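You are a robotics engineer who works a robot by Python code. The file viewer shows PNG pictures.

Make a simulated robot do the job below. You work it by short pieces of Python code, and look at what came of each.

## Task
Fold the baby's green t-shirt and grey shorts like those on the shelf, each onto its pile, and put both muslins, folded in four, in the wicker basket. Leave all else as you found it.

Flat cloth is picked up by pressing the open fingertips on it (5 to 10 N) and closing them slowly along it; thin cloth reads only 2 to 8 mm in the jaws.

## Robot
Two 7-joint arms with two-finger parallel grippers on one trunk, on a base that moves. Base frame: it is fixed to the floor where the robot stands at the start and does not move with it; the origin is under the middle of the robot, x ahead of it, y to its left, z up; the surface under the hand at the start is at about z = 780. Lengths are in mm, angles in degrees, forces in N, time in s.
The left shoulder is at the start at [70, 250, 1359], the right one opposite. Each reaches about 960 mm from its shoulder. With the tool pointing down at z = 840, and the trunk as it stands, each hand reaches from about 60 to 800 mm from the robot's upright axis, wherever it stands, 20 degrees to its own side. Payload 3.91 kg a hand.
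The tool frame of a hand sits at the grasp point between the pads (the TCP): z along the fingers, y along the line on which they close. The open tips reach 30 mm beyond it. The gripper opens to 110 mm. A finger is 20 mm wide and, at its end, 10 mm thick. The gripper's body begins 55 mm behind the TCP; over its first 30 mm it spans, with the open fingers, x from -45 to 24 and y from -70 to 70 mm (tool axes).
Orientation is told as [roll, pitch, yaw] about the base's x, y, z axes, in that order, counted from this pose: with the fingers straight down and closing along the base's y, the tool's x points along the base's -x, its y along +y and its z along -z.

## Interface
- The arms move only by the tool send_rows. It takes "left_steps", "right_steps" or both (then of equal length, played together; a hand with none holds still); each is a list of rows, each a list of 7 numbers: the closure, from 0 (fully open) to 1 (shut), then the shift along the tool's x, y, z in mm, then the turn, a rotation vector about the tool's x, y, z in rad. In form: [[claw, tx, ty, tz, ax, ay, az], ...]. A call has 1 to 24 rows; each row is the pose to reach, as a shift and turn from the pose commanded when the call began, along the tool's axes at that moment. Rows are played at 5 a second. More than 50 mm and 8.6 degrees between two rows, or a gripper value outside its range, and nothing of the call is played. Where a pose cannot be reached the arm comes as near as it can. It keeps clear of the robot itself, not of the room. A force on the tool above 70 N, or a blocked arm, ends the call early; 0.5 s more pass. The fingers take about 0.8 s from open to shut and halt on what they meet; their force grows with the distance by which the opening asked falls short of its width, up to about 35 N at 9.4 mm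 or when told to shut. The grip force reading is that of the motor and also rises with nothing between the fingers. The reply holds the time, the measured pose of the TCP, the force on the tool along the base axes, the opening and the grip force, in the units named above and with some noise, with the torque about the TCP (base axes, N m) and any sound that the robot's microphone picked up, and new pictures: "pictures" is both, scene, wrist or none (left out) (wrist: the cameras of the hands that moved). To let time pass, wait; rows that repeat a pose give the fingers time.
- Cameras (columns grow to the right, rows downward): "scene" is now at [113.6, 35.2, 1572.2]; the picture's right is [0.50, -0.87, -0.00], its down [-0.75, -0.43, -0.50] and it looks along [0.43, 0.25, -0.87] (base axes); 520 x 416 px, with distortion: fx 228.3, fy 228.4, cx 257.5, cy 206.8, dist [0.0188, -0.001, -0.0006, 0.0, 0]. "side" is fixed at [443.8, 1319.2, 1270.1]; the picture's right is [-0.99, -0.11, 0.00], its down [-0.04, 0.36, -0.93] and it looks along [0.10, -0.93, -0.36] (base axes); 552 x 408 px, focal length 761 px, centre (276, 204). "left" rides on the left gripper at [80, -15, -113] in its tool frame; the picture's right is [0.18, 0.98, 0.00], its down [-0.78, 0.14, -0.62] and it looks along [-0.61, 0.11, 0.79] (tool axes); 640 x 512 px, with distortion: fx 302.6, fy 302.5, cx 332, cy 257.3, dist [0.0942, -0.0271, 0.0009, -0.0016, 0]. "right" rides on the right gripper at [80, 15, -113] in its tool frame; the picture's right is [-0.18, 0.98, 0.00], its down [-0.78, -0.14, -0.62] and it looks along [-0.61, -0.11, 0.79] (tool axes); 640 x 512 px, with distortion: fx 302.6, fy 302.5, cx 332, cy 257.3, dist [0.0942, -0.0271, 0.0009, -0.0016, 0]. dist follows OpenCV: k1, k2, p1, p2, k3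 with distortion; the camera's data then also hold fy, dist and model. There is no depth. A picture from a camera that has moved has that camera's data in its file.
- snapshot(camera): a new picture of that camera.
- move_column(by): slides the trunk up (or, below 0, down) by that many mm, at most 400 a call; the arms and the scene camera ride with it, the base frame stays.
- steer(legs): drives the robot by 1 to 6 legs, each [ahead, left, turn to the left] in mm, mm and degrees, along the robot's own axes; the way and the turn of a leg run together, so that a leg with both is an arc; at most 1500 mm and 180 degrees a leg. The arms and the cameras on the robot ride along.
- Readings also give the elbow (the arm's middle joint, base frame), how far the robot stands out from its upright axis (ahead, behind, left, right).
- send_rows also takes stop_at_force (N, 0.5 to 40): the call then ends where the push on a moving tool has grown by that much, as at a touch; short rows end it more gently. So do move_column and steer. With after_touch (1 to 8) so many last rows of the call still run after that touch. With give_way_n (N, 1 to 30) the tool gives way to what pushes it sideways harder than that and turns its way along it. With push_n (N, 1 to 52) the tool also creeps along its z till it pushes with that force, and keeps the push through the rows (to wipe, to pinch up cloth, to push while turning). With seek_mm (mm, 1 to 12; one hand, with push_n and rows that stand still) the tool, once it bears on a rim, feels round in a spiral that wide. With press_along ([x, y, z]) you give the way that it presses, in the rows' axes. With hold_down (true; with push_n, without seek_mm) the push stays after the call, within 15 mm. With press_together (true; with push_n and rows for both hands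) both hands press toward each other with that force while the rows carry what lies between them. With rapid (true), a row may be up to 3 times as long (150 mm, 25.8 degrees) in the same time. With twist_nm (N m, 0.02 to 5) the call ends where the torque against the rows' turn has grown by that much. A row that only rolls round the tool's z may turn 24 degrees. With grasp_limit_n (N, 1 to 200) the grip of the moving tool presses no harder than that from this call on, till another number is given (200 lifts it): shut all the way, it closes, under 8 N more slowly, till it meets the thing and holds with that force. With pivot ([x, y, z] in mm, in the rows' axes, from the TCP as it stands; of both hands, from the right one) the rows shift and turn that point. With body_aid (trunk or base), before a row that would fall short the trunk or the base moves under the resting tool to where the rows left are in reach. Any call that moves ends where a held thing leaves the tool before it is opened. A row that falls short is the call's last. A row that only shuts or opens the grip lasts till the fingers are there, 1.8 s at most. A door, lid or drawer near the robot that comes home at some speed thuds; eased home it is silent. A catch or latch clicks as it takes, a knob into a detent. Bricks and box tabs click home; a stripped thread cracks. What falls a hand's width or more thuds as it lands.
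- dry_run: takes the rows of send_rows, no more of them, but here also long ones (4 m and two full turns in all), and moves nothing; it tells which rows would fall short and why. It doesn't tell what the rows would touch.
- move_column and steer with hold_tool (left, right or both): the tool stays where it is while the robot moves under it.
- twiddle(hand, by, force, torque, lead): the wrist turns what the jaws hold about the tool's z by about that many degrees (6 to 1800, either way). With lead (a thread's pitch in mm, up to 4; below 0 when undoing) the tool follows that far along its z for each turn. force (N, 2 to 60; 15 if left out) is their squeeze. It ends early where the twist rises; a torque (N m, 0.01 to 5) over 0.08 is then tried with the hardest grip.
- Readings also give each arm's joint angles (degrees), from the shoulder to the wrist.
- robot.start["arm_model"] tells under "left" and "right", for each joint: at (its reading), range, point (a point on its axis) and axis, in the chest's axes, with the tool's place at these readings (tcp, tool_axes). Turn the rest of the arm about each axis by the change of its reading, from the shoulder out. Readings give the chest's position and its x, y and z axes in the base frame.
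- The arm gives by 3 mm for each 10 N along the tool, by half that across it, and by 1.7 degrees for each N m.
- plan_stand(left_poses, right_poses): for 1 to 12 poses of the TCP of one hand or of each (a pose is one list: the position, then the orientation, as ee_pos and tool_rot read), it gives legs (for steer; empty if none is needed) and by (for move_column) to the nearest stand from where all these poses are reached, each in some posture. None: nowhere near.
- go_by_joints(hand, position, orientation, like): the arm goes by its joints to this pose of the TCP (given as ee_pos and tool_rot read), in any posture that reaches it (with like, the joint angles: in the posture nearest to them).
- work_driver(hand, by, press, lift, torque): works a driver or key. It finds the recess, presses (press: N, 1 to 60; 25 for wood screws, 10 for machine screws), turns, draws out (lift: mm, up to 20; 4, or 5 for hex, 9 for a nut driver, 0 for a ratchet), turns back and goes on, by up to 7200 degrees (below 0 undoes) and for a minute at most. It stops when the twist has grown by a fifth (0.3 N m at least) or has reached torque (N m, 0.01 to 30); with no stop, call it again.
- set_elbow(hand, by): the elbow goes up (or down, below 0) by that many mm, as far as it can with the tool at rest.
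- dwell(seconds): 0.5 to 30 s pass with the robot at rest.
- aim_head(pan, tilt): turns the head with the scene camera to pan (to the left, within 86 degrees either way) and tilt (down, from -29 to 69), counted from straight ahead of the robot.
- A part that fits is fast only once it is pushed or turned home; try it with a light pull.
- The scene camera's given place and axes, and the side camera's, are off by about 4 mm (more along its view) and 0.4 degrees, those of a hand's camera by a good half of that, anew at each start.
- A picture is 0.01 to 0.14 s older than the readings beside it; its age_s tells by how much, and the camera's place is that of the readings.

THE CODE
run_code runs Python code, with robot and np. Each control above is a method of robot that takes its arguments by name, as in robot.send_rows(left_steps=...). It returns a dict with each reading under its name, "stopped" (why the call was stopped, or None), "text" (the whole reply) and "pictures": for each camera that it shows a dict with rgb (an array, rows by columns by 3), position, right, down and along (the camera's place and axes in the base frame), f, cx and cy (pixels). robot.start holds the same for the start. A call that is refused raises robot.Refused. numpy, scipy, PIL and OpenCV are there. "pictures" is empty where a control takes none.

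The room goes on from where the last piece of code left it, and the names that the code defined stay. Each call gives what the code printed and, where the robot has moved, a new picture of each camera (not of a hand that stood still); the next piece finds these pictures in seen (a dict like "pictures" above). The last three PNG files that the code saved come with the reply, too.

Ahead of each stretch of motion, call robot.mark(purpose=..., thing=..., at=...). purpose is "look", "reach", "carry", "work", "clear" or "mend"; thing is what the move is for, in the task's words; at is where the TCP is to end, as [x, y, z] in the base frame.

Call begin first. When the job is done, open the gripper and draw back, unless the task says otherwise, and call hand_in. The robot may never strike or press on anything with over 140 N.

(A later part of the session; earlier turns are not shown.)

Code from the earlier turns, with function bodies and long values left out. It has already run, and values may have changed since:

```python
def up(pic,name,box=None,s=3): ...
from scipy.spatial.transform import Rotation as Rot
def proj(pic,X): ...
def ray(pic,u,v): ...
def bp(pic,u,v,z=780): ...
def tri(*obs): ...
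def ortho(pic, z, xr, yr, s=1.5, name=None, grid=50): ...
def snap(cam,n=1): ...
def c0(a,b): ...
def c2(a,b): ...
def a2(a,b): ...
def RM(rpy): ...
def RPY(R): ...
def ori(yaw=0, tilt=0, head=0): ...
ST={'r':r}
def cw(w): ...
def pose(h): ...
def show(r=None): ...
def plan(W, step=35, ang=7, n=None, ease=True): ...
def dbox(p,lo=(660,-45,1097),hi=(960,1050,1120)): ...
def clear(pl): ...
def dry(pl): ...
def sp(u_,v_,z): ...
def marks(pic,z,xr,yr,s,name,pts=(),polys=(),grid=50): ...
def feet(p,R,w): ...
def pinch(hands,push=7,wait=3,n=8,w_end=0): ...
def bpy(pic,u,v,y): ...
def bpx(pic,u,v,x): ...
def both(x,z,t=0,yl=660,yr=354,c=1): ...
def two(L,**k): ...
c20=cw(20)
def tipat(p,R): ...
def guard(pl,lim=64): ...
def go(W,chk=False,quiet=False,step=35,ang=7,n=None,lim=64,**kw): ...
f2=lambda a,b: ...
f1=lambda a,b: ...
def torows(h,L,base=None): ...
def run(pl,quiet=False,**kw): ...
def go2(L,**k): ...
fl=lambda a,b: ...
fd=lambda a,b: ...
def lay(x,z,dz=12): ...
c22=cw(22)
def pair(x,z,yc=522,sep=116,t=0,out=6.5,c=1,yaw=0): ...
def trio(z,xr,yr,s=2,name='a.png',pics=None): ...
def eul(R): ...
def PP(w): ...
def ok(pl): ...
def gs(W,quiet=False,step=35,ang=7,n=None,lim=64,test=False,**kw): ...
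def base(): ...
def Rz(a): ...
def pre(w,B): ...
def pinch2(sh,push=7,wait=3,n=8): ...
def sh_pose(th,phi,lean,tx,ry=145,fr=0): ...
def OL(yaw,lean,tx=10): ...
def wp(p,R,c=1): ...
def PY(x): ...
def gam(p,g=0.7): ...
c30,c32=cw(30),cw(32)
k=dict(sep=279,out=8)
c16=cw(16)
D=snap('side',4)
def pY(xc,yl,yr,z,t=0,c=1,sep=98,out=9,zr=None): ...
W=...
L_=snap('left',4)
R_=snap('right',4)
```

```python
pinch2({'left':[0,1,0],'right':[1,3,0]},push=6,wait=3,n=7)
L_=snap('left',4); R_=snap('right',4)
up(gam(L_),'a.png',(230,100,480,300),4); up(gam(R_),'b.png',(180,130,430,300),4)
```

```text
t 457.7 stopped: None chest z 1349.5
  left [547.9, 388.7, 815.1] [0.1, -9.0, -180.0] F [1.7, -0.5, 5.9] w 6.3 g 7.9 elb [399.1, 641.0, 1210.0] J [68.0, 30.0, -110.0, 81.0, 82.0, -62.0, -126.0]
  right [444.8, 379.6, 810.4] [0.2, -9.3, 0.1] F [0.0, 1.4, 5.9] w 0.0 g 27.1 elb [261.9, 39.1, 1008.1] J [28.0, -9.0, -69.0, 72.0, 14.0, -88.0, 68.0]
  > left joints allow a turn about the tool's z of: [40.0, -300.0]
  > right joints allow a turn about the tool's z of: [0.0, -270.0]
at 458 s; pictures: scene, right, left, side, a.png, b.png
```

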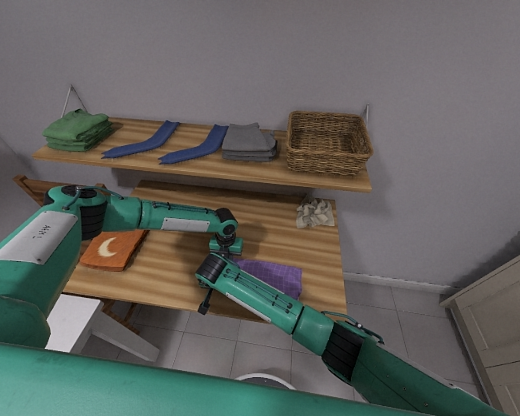

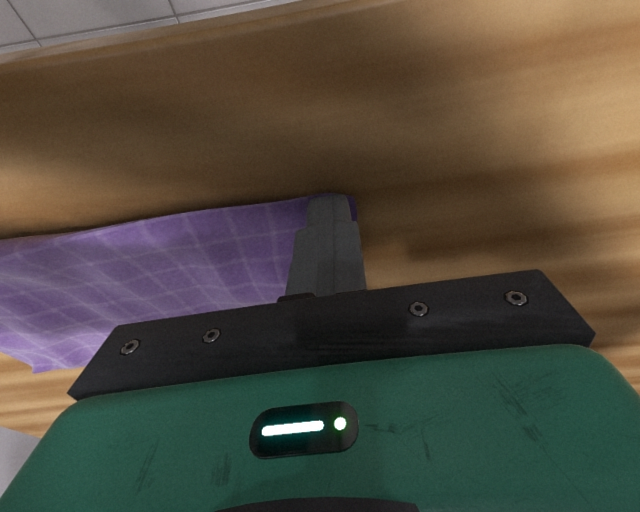

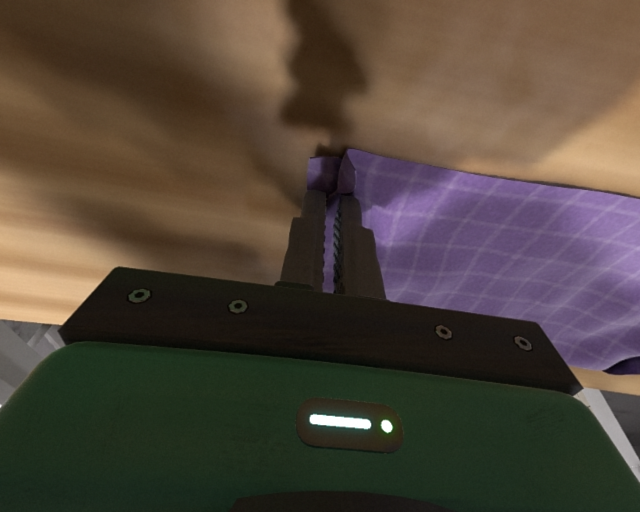

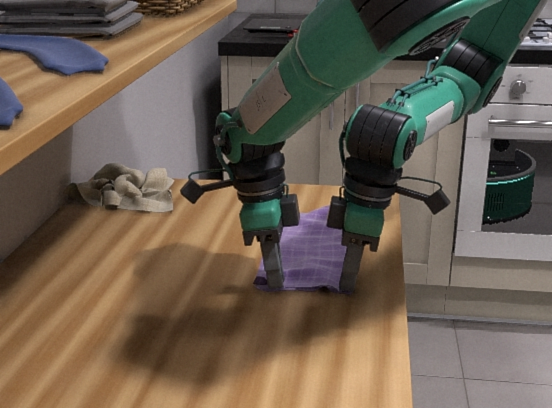

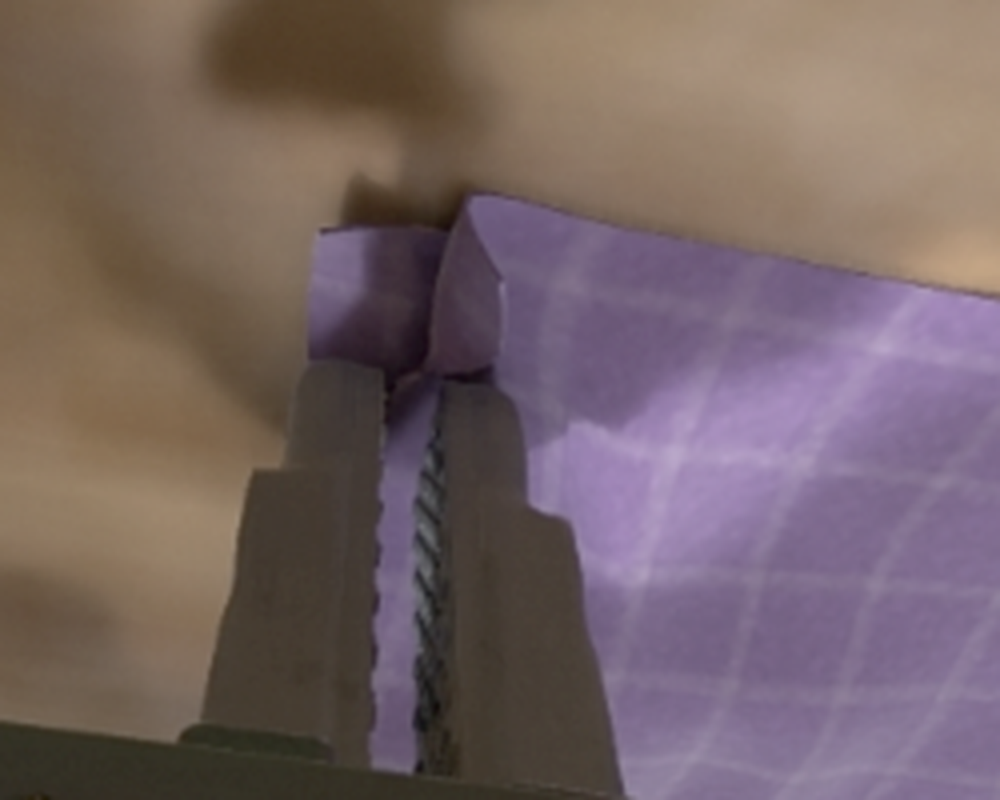

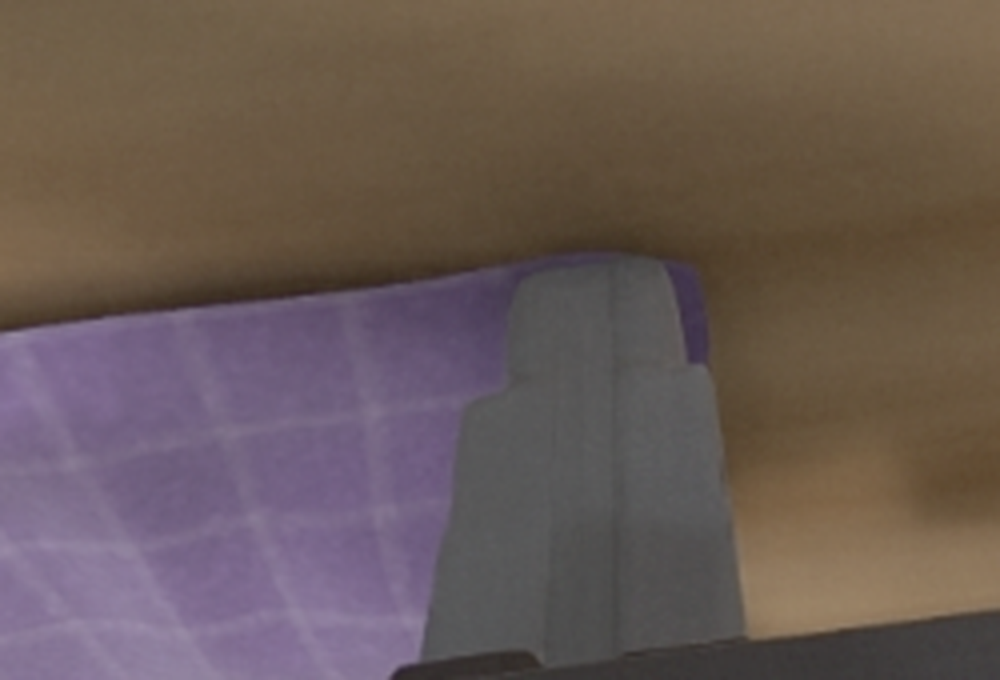

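```python
robot.mark(purpose="mend",thing="purple muslin",at=[449,379,812])
pL,RL=pose('left'); pR,RR=pose('right')
c44=cw(44)
Wl=[(pL+[0,0,8],RL,1),(pL+[0,0,12],RL,1)]
Wr=[(pR+[0,0,14],RR,1),wp([449,379,800],ori(0,2,0),c44)]
gs({'left':Wl,'right':Wr},step=12)
L_=snap('left',4); R_=snap('right',4); D=snap('side',4)
up(gam(L_),'a.png',(230,100,480,300),4); up(gam(D),'c.png',(230,230,380,310),7)
marks(R_,784,(390,510),(320,440),5,'b.png',polys=[[q[:2] for q in f] for f in feet(*pose('right'),ST['r']['right_grip_width'])],grid=20)
```

```text
left rows 4 wrist-shelf 116 cam-shelf 172 body-shelf 170 | min z cam 918 body 869 tips 788
right rows 4 wrist-shelf 232 cam-shelf 335 body-shelf 225 | min z cam 916 body 867 tips 786
t 458.8 stopped: None chest z 1349.4
  left [548.4, 388.1, 828.4] [-0.4, -9.2, -179.9] F [0.5, -0.3, 0.2] w 1.7 g 35.1 elb [400.2, 643.9, 1217.8] J [69.0, 31.0, -110.0, 82.0, 82.0, -64.0, -125.0]
  right [447.7, 378.3, 831.2] [0.1, -1.8, 0.1] F [0.3, 0.7, -0.1] w 44.3 g 0.1 elb [270.1, 45.9, 1015.0] J [30.0, -11.0, -64.0, 72.0, 20.0, -93.0, 64.0]
  > left joints allow a turn about the tool's z of: [40.0, -150.0]
  > right joints allow a turn about the tool's z of: [0.0, -170.0]
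at 459 s; pictures: scene, right, left, side, a.png, c.png, b.png
```

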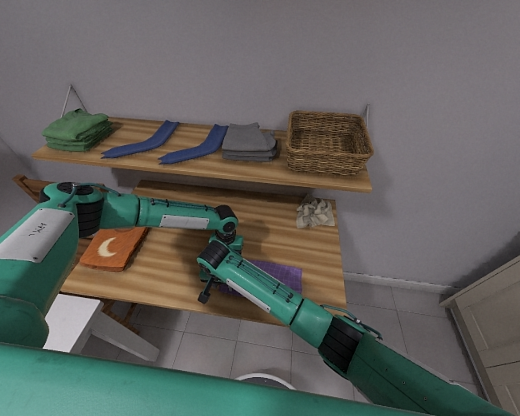

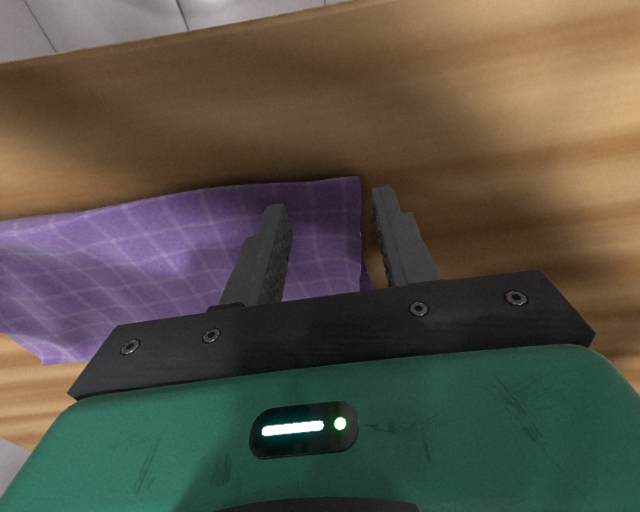

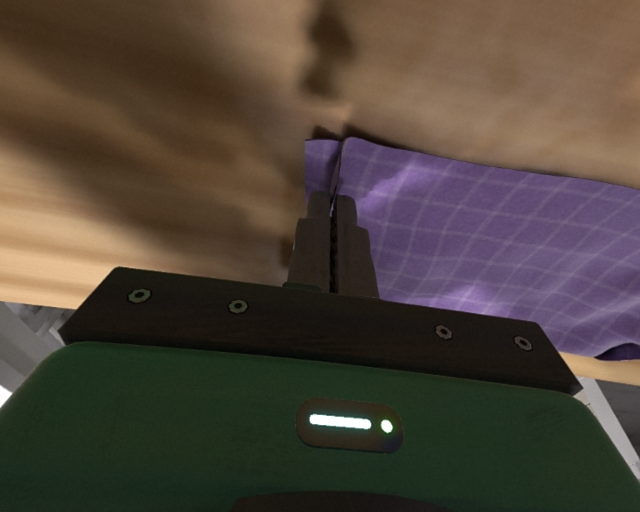

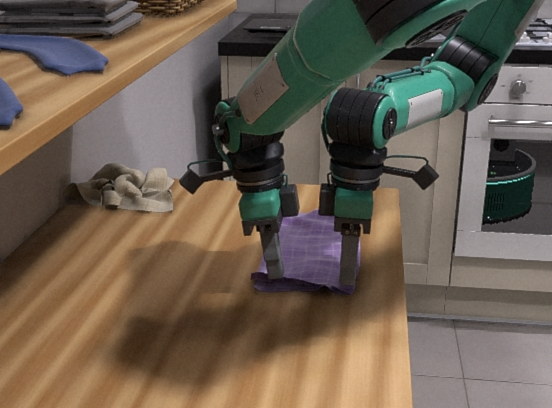

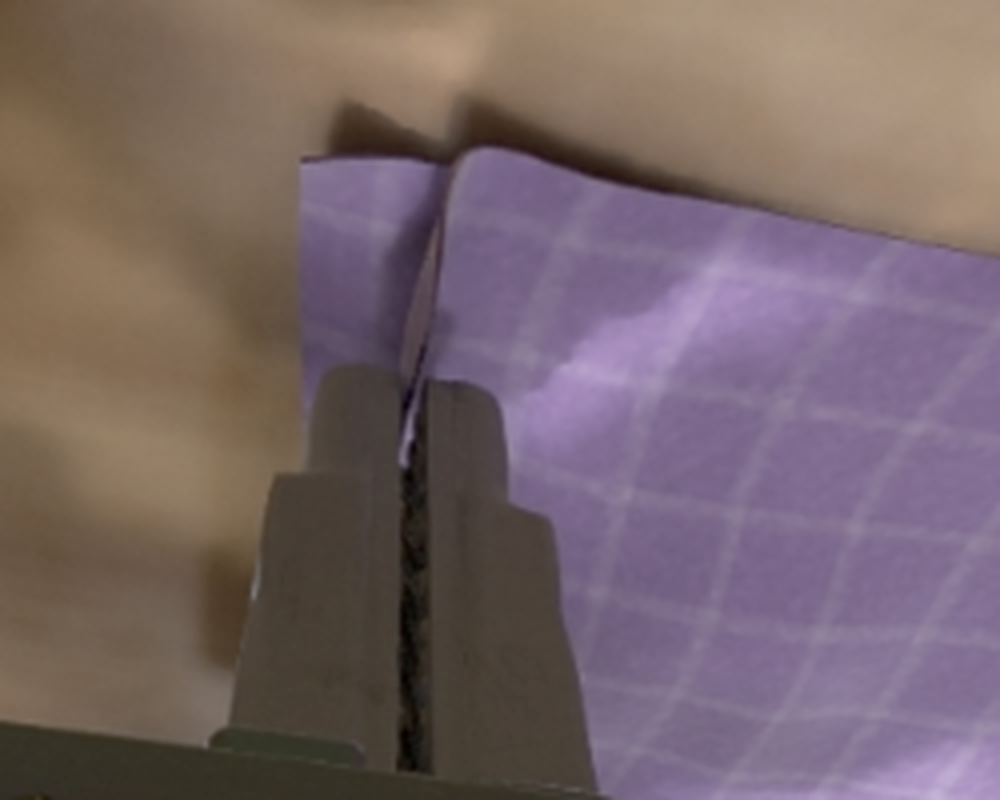

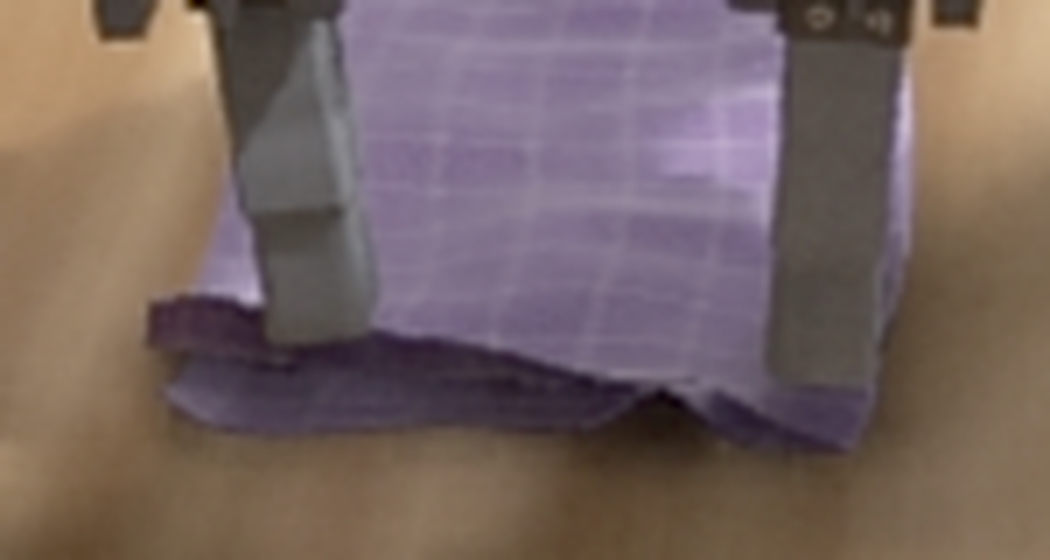

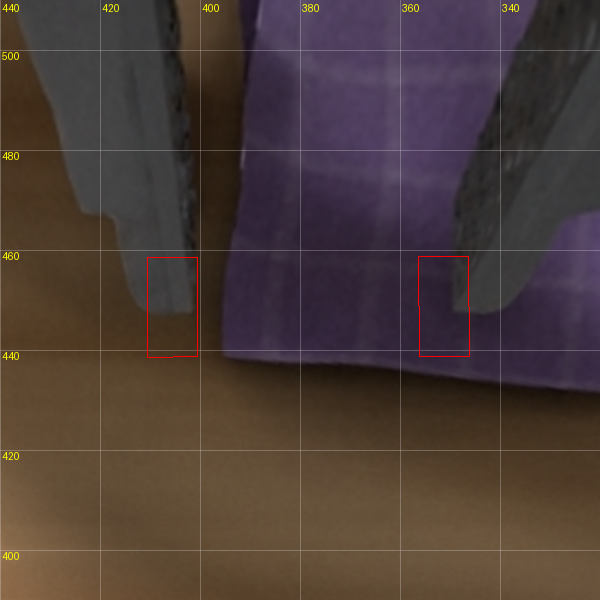

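```python
pL,RL=pose('left'); pR,RR=pose('right')
c48=cw(48)
Wl=[(pL+[0,0,-6],RL,c16),(pL+[0,2,-6],RL,c16),(pL+[0,26,-4],RL,c16),(pL+[6,30,35],RL,c22)]
Wr=[(pR+[0,0,4],RR,c44),(pR+[0,-2,8],RR,c44),(pR+[0,-10,16],RR,c44),(pR+[-2,-30,35],RR,c44)]
a,b=pY(504,300,270,850,c=c48,sep=116,out=3.5); Wl.append(a); Wr.append(b)
a,b=pY(504,262,250,835,c=c48,sep=116,out=3.5); Wl.append(a); Wr.append(b)
gs({'left':Wl,'right':Wr},step=20)
S,L_,R_=trio(784,(400,610),(80,440),s=1.7)
D=snap('side',4); up(gam(D),'b.png',(200,160,420,310),5)
```

```text
left rows 14 wrist-shelf 85 cam-shelf 110 body-shelf 118 | min z cam 922 body 873 tips 791
right rows 14 wrist-shelf 224 cam-shelf 321 body-shelf 201 | min z cam 945 body 888 tips 804
t 462.2 stopped: None chest z 1349.7
  left [562.9, 261.6, 865.4] [0.0, -3.6, -179.9] F [0.3, -0.4, 0.1] w 46.6 g 0.2 elb [435.0, 565.0, 1220.1] J [71.0, 19.0, -108.0, 81.0, 78.0, -66.0, -112.0]
  right [443.8, 249.7, 865.5] [0.0, -3.4, 0.1] F [0.5, 0.9, -0.2] w 47.2 g 0.0 elb [255.9, -73.1, 996.0] J [26.0, 6.0, -61.0, 96.0, 23.0, -101.0, 62.0]
  > left joints allow a turn about the tool's z of: [60.0, -310.0]
  > right joints allow a turn about the tool's z of: [90.0, -180.0]
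at 462 s; pictures: scene, right, left, side, a.png, b.png
```

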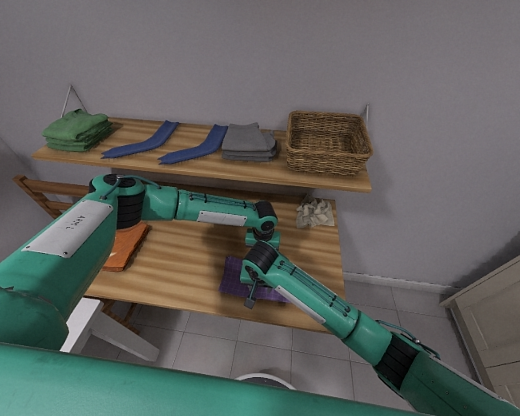

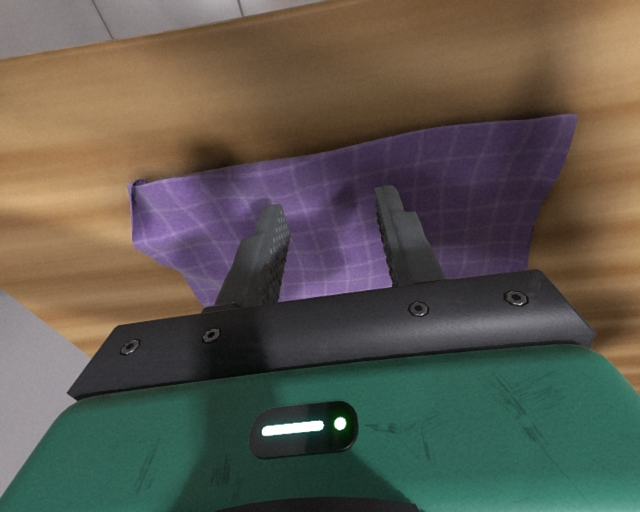

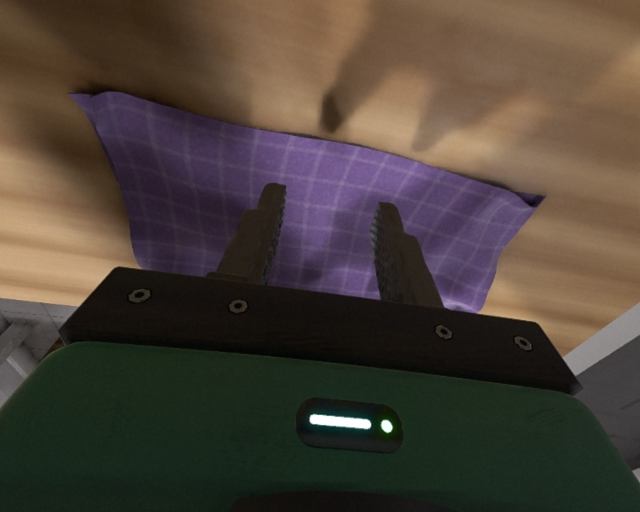

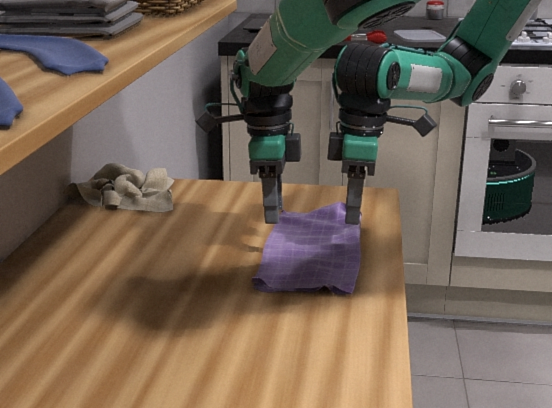

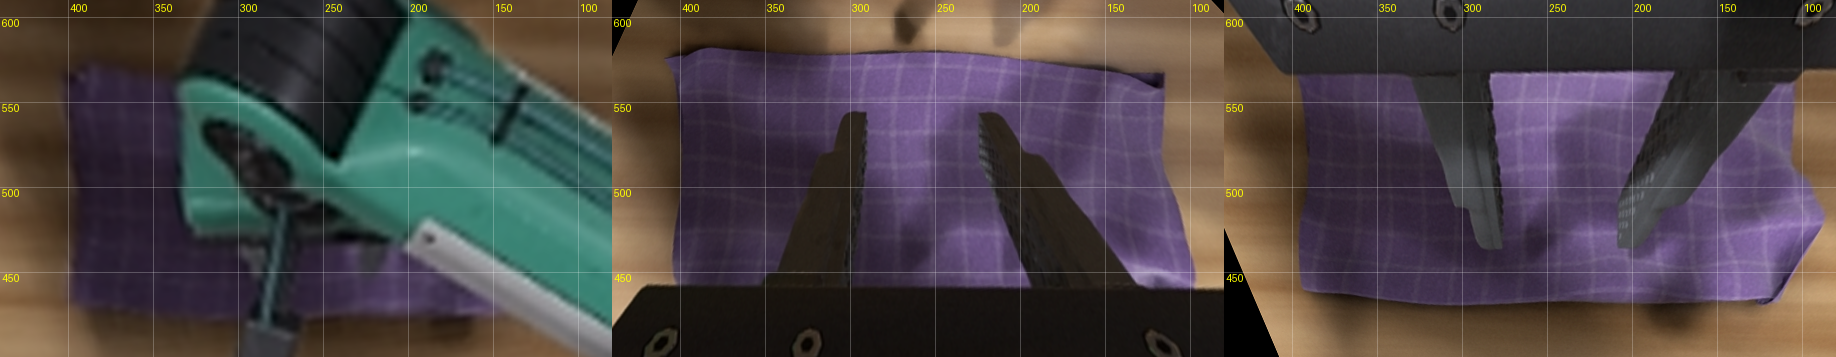

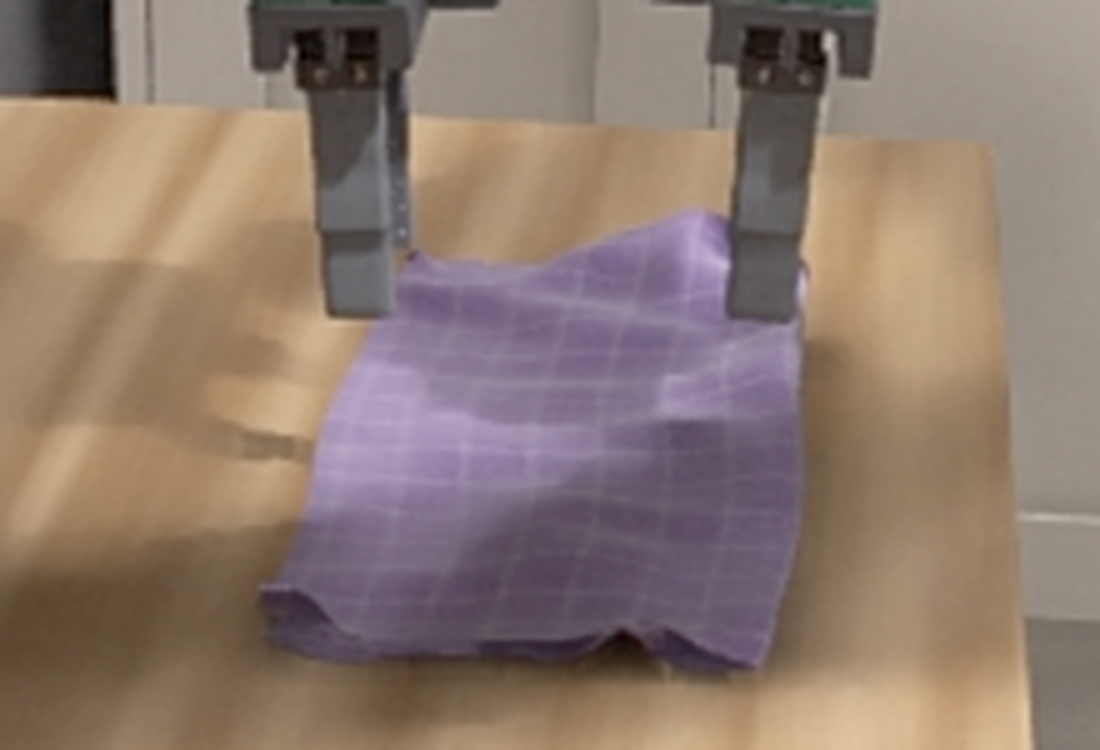

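```python
robot.mark(purpose="reach",thing="purple muslin",at=[557,262,812])
gs([pY(501,262.5,253,800,c=cw(52),sep=112,out=4),pY(501,262.5,253,792,c=cw(52),sep=112,out=4)],step=16,quiet=True)
pinch2({'left':[0,0,0],'right':[0,0,0]},push=8,wait=3,n=12)
L_=snap('left',4); R_=snap('right',4); D=snap('side',4)
up(gam(L_),'a.png',(200,100,480,300),3.5); up(gam(R_),'b.png',(180,110,460,300),3.5); up(gam(D),'c.png',(200,160,420,310),5)
```

```text
left rows 4 wrist-shelf 99 cam-shelf 132 body-shelf 138 | min z cam 929 body 875 tips 791
right rows 4 wrist-shelf 233 cam-shelf 330 body-shelf 213 | min z cam 929 body 875 tips 791
t 473.0 stopped: None chest z 1350.0
  left [558.9, 261.8, 812.4] [0.0, -3.9, -179.9] F [-0.7, 0.4, 6.8] w 2.5 g 3.5 elb [427.0, 549.0, 1189.9] J [67.0, 16.0, -109.0, 75.0, 76.0, -62.0, -115.0]
  right [443.9, 252.6, 810.7] [-0.3, -4.3, -0.3] F [-0.2, -1.2, 9.3] w 4.0 g 6.0 elb [242.0, -67.2, 989.0] J [24.0, 6.0, -62.0, 88.0, 20.0, -93.0, 61.0]
  > left joints allow a turn about the tool's z of: [50.0, -150.0]
  > right joints allow a turn about the tool's z of: [90.0, -180.0]
at 473 s; pictures: scene, right, left, side, a.png, b.png, c.png
```

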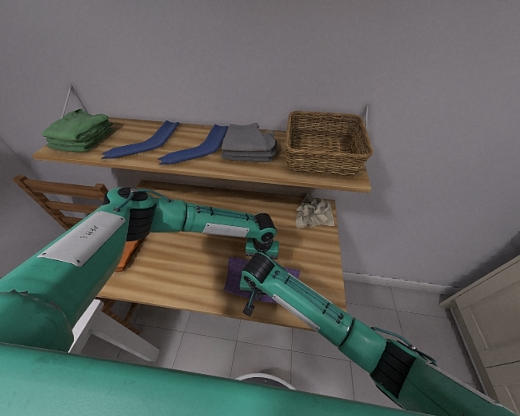

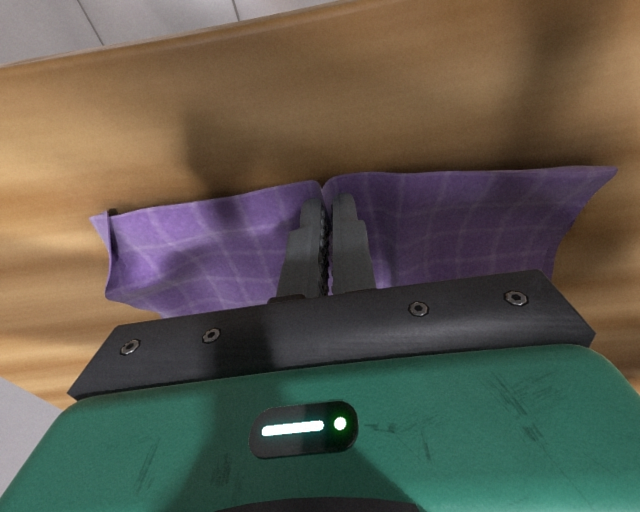

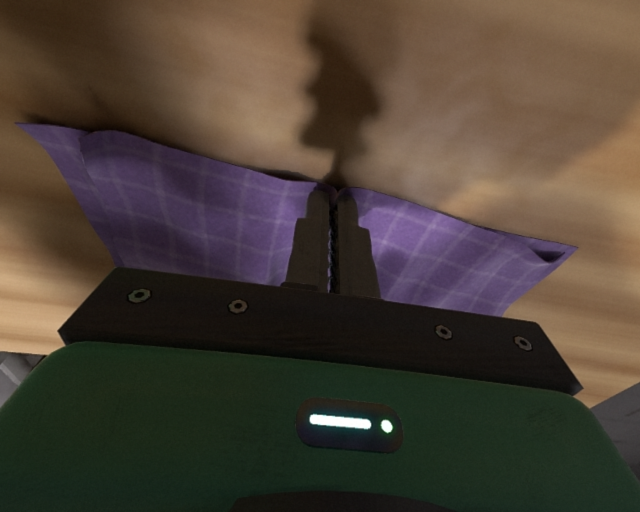

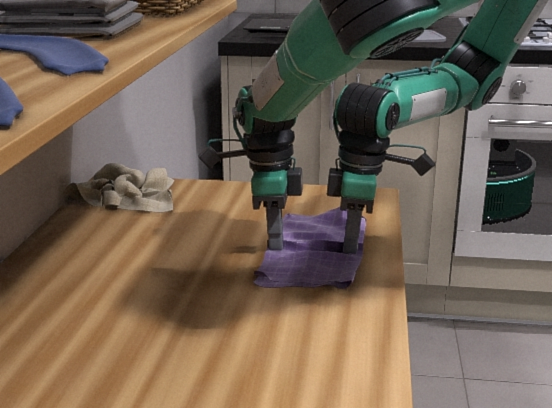

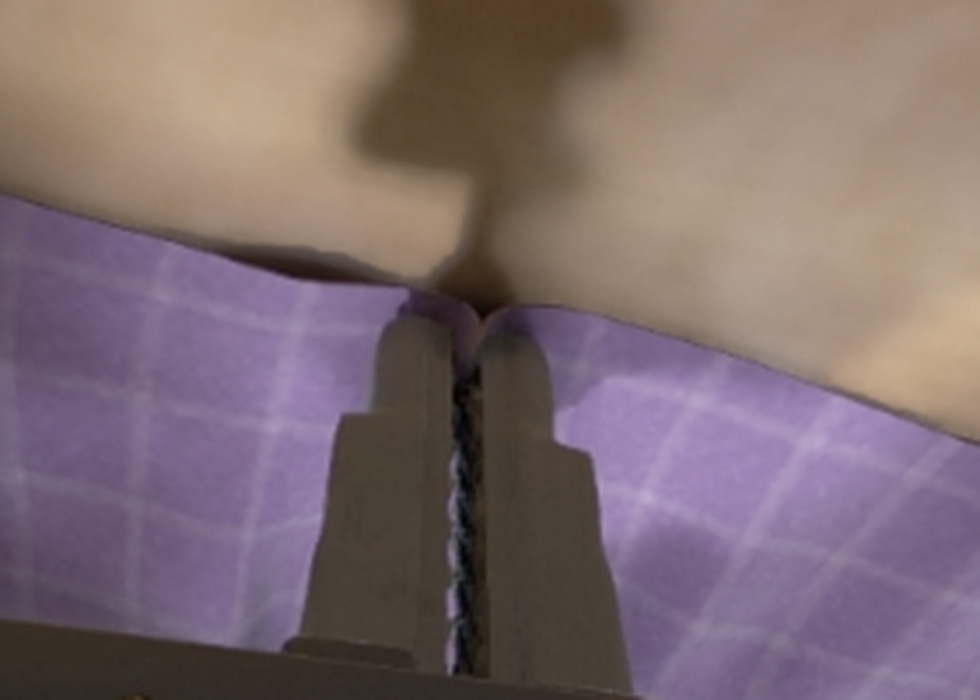

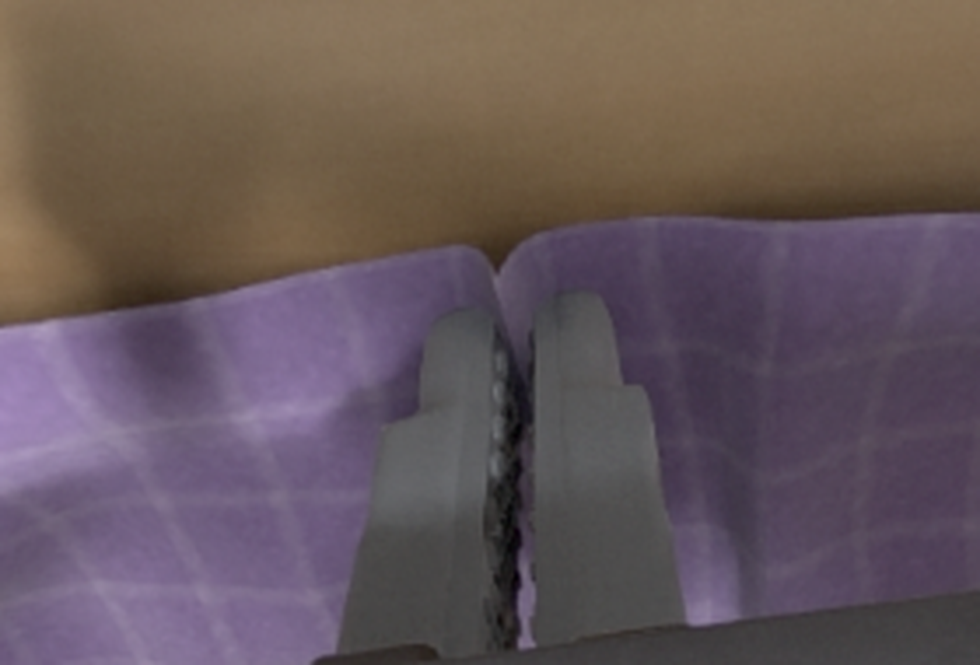

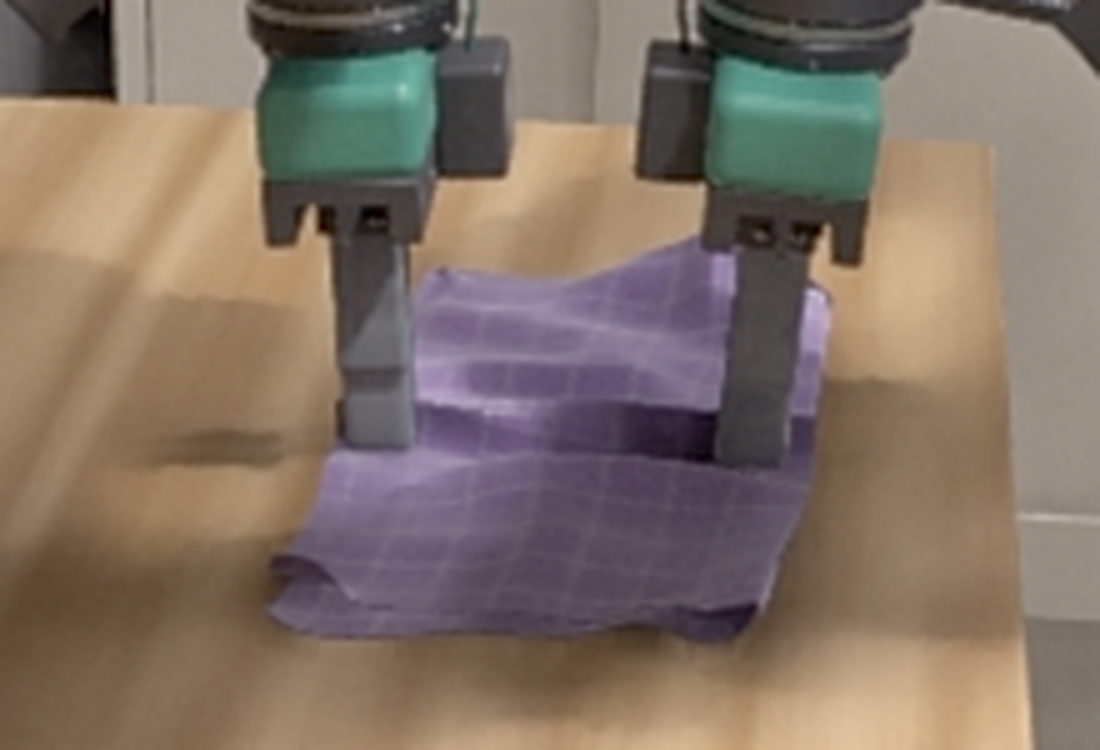

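```python
robot.mark(purpose="work",thing="purple muslin",at=[470,290,1010])
def pT(x,y,z,yaw,t=0,c=1,sep=111,out=4,dy=0):
    a,b=pair(x,z,yc=y,sep=sep,t=t,out=out,c=c,yaw=yaw)
    d=np.array([0,dy/2,0]); return (a[0]+d,a[1],c),(b[0]-d,b[1],c)
W=[pT(500,257.5,820,-90,dy=9.5),pT(485,257,880,-90,dy=9.5),pT(465,252,945,-82,dy=9.5),pT(465,240,975,-45,dy=9.5),pT(470,230,985,0,dy=9.5)]
gs(W,step=24,ang=7)
D=snap('side',4); up(gam(D),'c.png',(230,60,450,260),5)
up(gam(snap('left',3)),'a.png',(180,20,520,300),3); up(gam(snap('right',3)),'b.png',(140,20,480,300),3)
```

```text
left rows 20 wrist-shelf 100 cam-shelf 55 body-shelf 82 | min z cam 931 body 877 tips 793
right rows 20 wrist-shelf 208 cam-shelf 205 body-shelf 121 | min z cam 929 body 876 tips 792
t 477.6 stopped: None chest z 1350.0
  left [469.7, 292.8, 1017.2] [-0.1, -4.2, -90.3] F [0.4, -2.7, 0.0] w 2.1 g 35.1 elb [404.0, 665.9, 1272.1] J [77.0, 35.0, -98.0, 116.0, 74.0, -77.0, -7.0]
  right [471.0, 167.8, 1017.1] [0.2, -4.1, 90.2] F [0.6, 3.1, -0.2] w 4.0 g 5.2 elb [391.0, -207.1, 1175.1] J [61.0, 27.0, -79.0, 112.0, 65.0, -92.0, -9.0]
  > left joints allow a turn about the tool's z of: [160.0, -200.0]
  > right joints allow a turn about the tool's z of: [190.0, -170.0]
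at 478 s; pictures: scene, right, left, side, c.png, a.png, b.png
```

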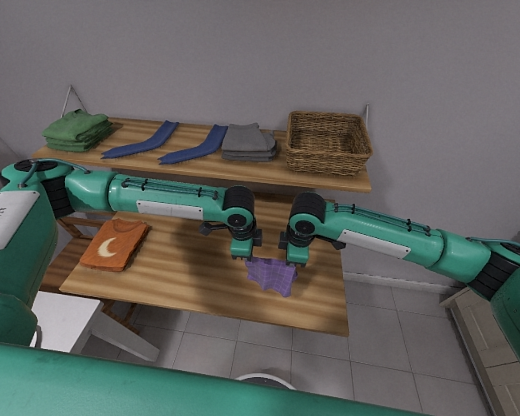

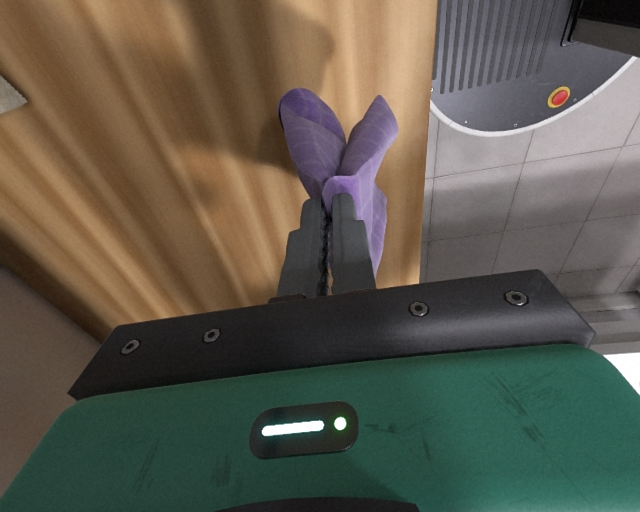

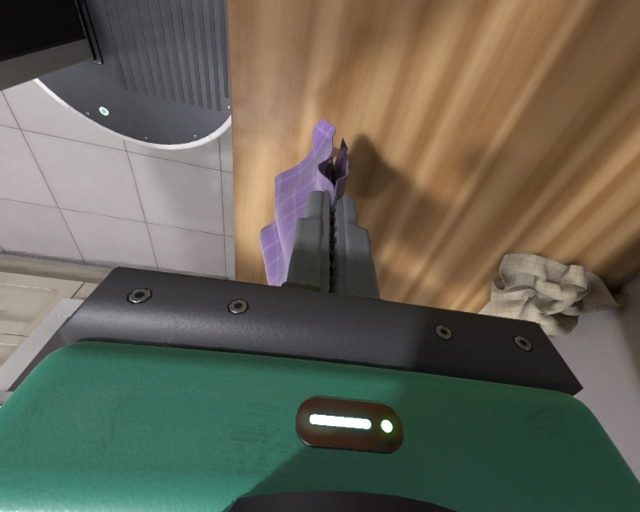

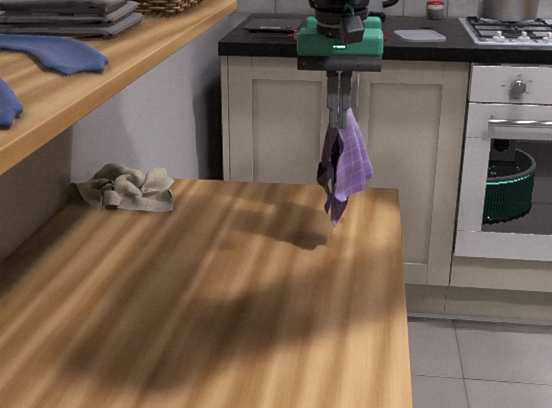

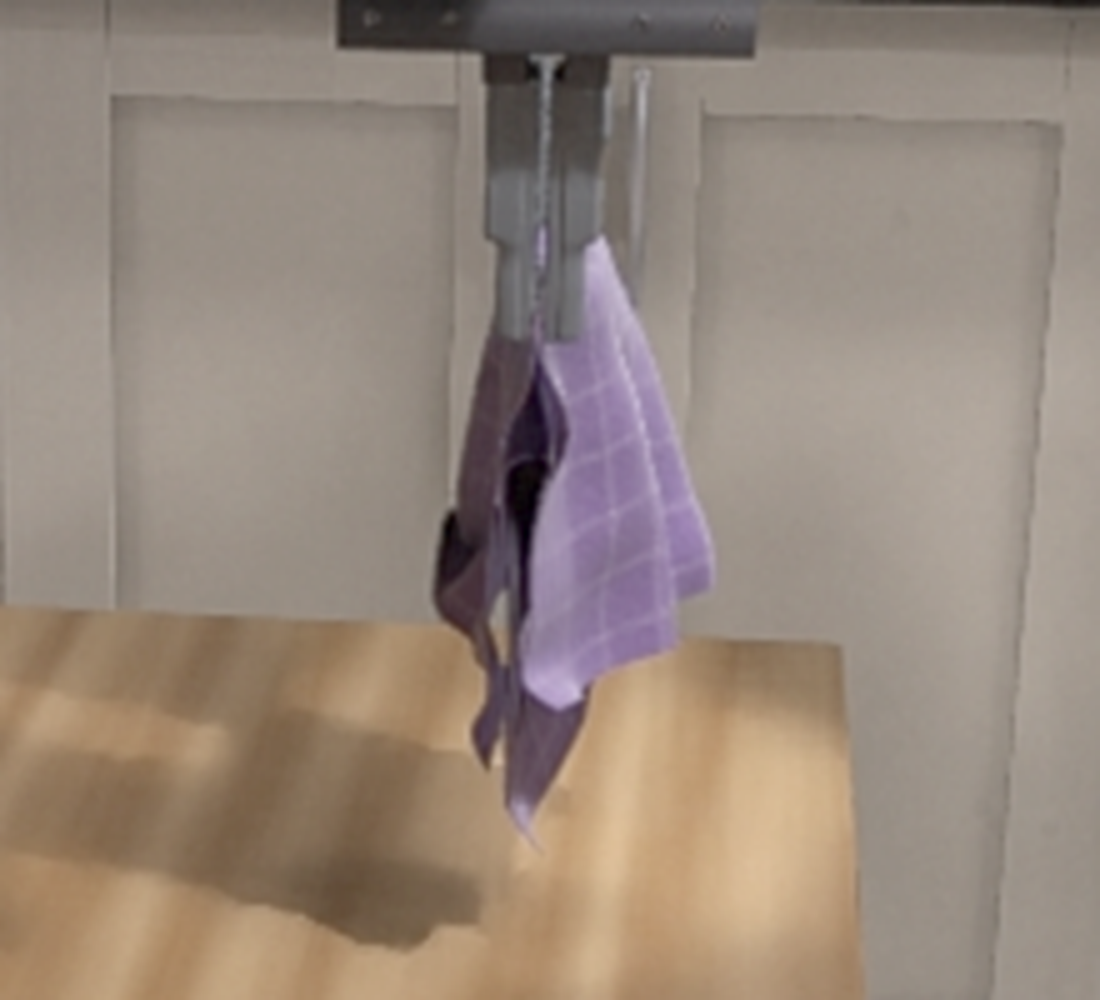

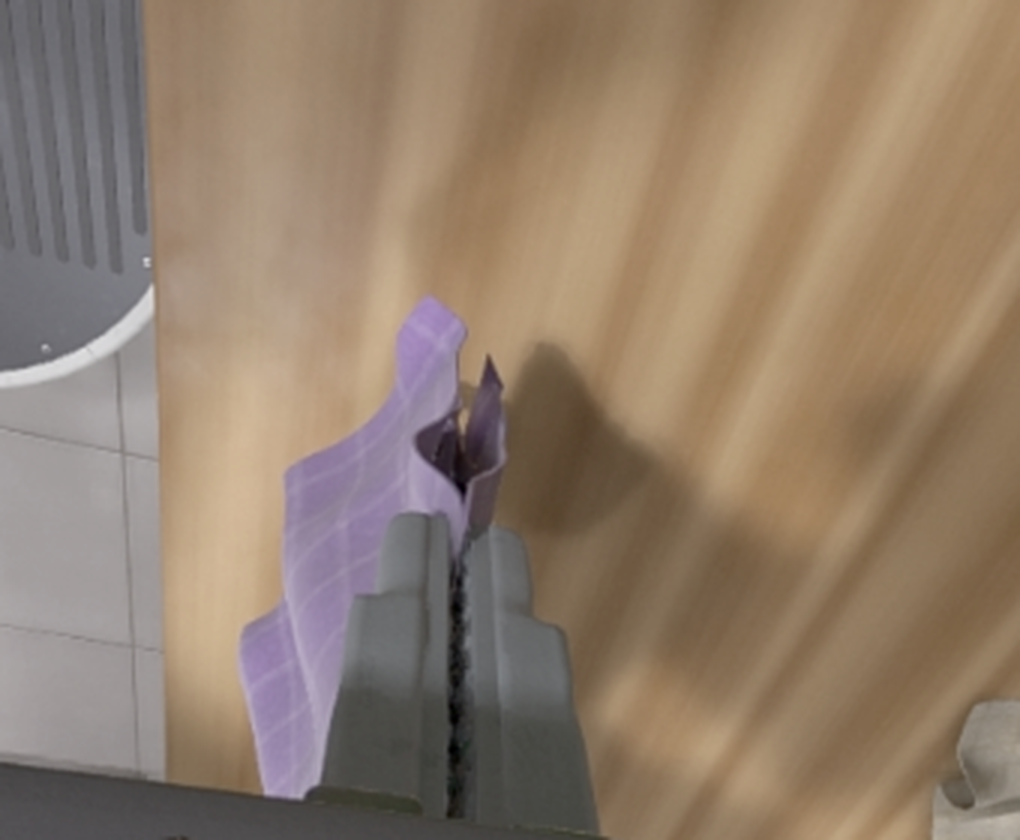

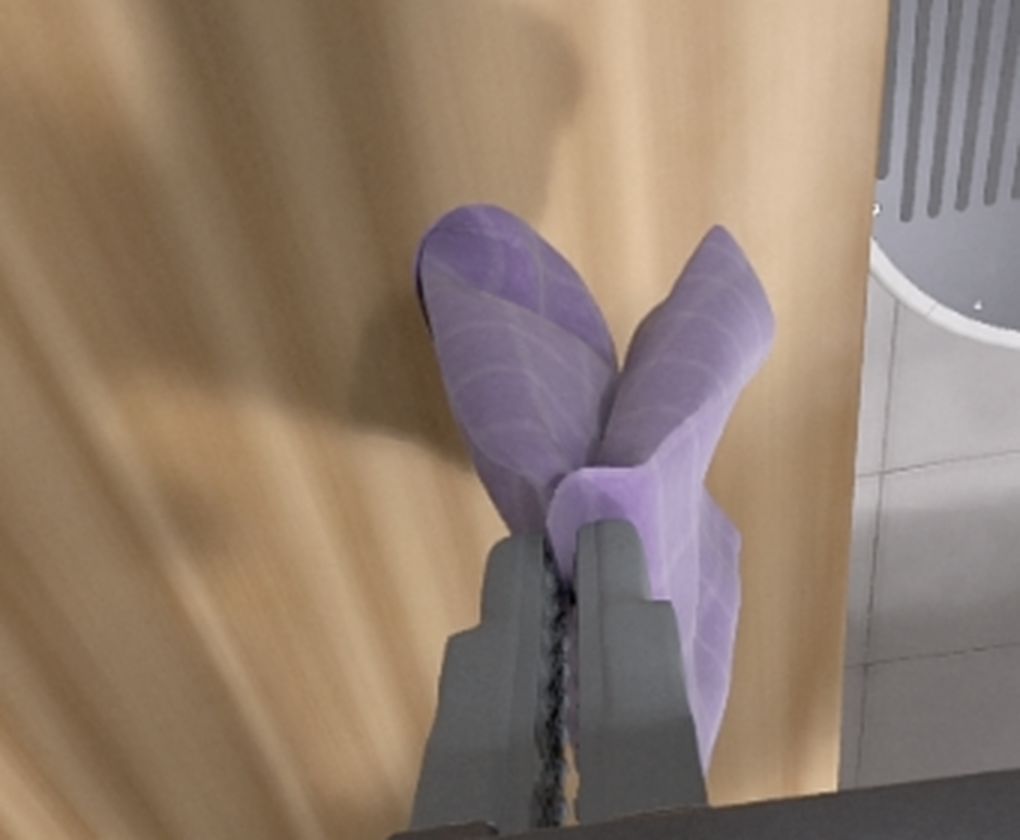

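```python
def tilted(th,tipR,x_t=0,cl=1,deep=0,sep=118,out=4,dx=0):
    a,b=pair(0,0,yc=sep/2,sep=sep,t=0,out=out,c=1)
    Q=Rot.from_euler('x',-th,degrees=True).as_matrix()
    pa=a[0]+a[1][:,2]*deep+[dx,0,0]
    return (np.array(tipR)+Q@pa,Q@a[1],cl),(np.array(tipR)+Q@b[0],Q@b[1],1)
for th in (60,70,80):
    W=[tilted(th/2,[470,140,1020]),tilted(th,[470,110,1050])]
    try: gs(W,test=True)
    except AssertionError as e: print(th,e)
```

```text
left rows 10 wrist-shelf 190 cam-shelf 205 body-shelf 120 | min z cam 939 body 963 tips 939
right rows 10 wrist-shelf 197 cam-shelf 204 body-shelf 120 | min z cam 1133 body 1060 tips 991
ok
left rows 12 wrist-shelf 190 cam-shelf 205 body-shelf 120 | min z cam 902 body 939 tips 930
right rows 12 wrist-shelf 191 cam-shelf 204 body-shelf 120 | min z cam 1132 body 1043 tips 990
ok
left rows 13 wrist-shelf 190 cam-shelf 205 body-shelf 120 | min z cam 869 body 919 tips 924
right rows 13 wrist-shelf 190 cam-shelf 204 body-shelf 120 | min z cam 1132 body 1027 tips 990
ok
at 478 s; pictures: scene, side
```

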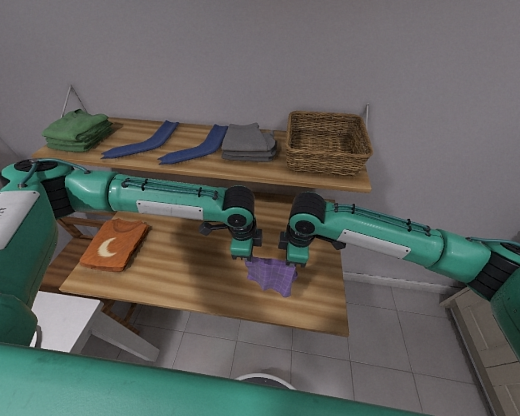

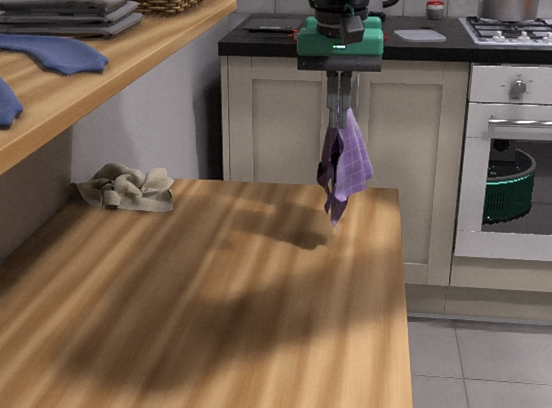

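```python
robot.mark(purpose="mend",thing="purple muslin",at=[470,190,960])
gs([tilted(32,[470,145,1012]),tilted(65,[470,120,1040])],ang=7)
D=snap('side',4); up(gam(D),'c.png',(230,40,450,260),4.5)
S=snap('scene',4); up(gam(S),'b.png',(230,220,370,340),7)
up(gam(snap('left',3)),'a.png',(180,20,520,300),3)
```

```text
left rows 11 wrist-shelf 190 cam-shelf 205 body-shelf 120 | min z cam 910 body 941 tips 924
right rows 11 wrist-shelf 192 cam-shelf 204 body-shelf 120 | min z cam 1131 body 1042 tips 989
t 480.9 stopped: None chest z 1347.9
  left [470.2, 199.2, 943.4] [0.7, -69.1, -90.6] F [0.2, -1.1, 2.5] w 2.1 g 35.3 elb [283.9, 686.9, 1099.1] J [40.0, 38.0, -76.0, 101.0, 115.0, -28.0, -75.0]
  right [469.8, 146.0, 1054.0] [0.0, 61.0, 89.9] F [2.1, 3.0, -4.6] w 4.0 g 5.7 elb [467.1, 9.0, 1363.1] J [94.0, -6.0, -125.0, 91.0, 98.0, -115.0, 4.0]
  > left joints allow a turn about the tool's z of: [100.0, -280.0]
  > right joints allow a turn about the tool's z of: [170.0, -170.0]
at 483 s; pictures: scene, right, left, side, c.png, b.png, a.png
```

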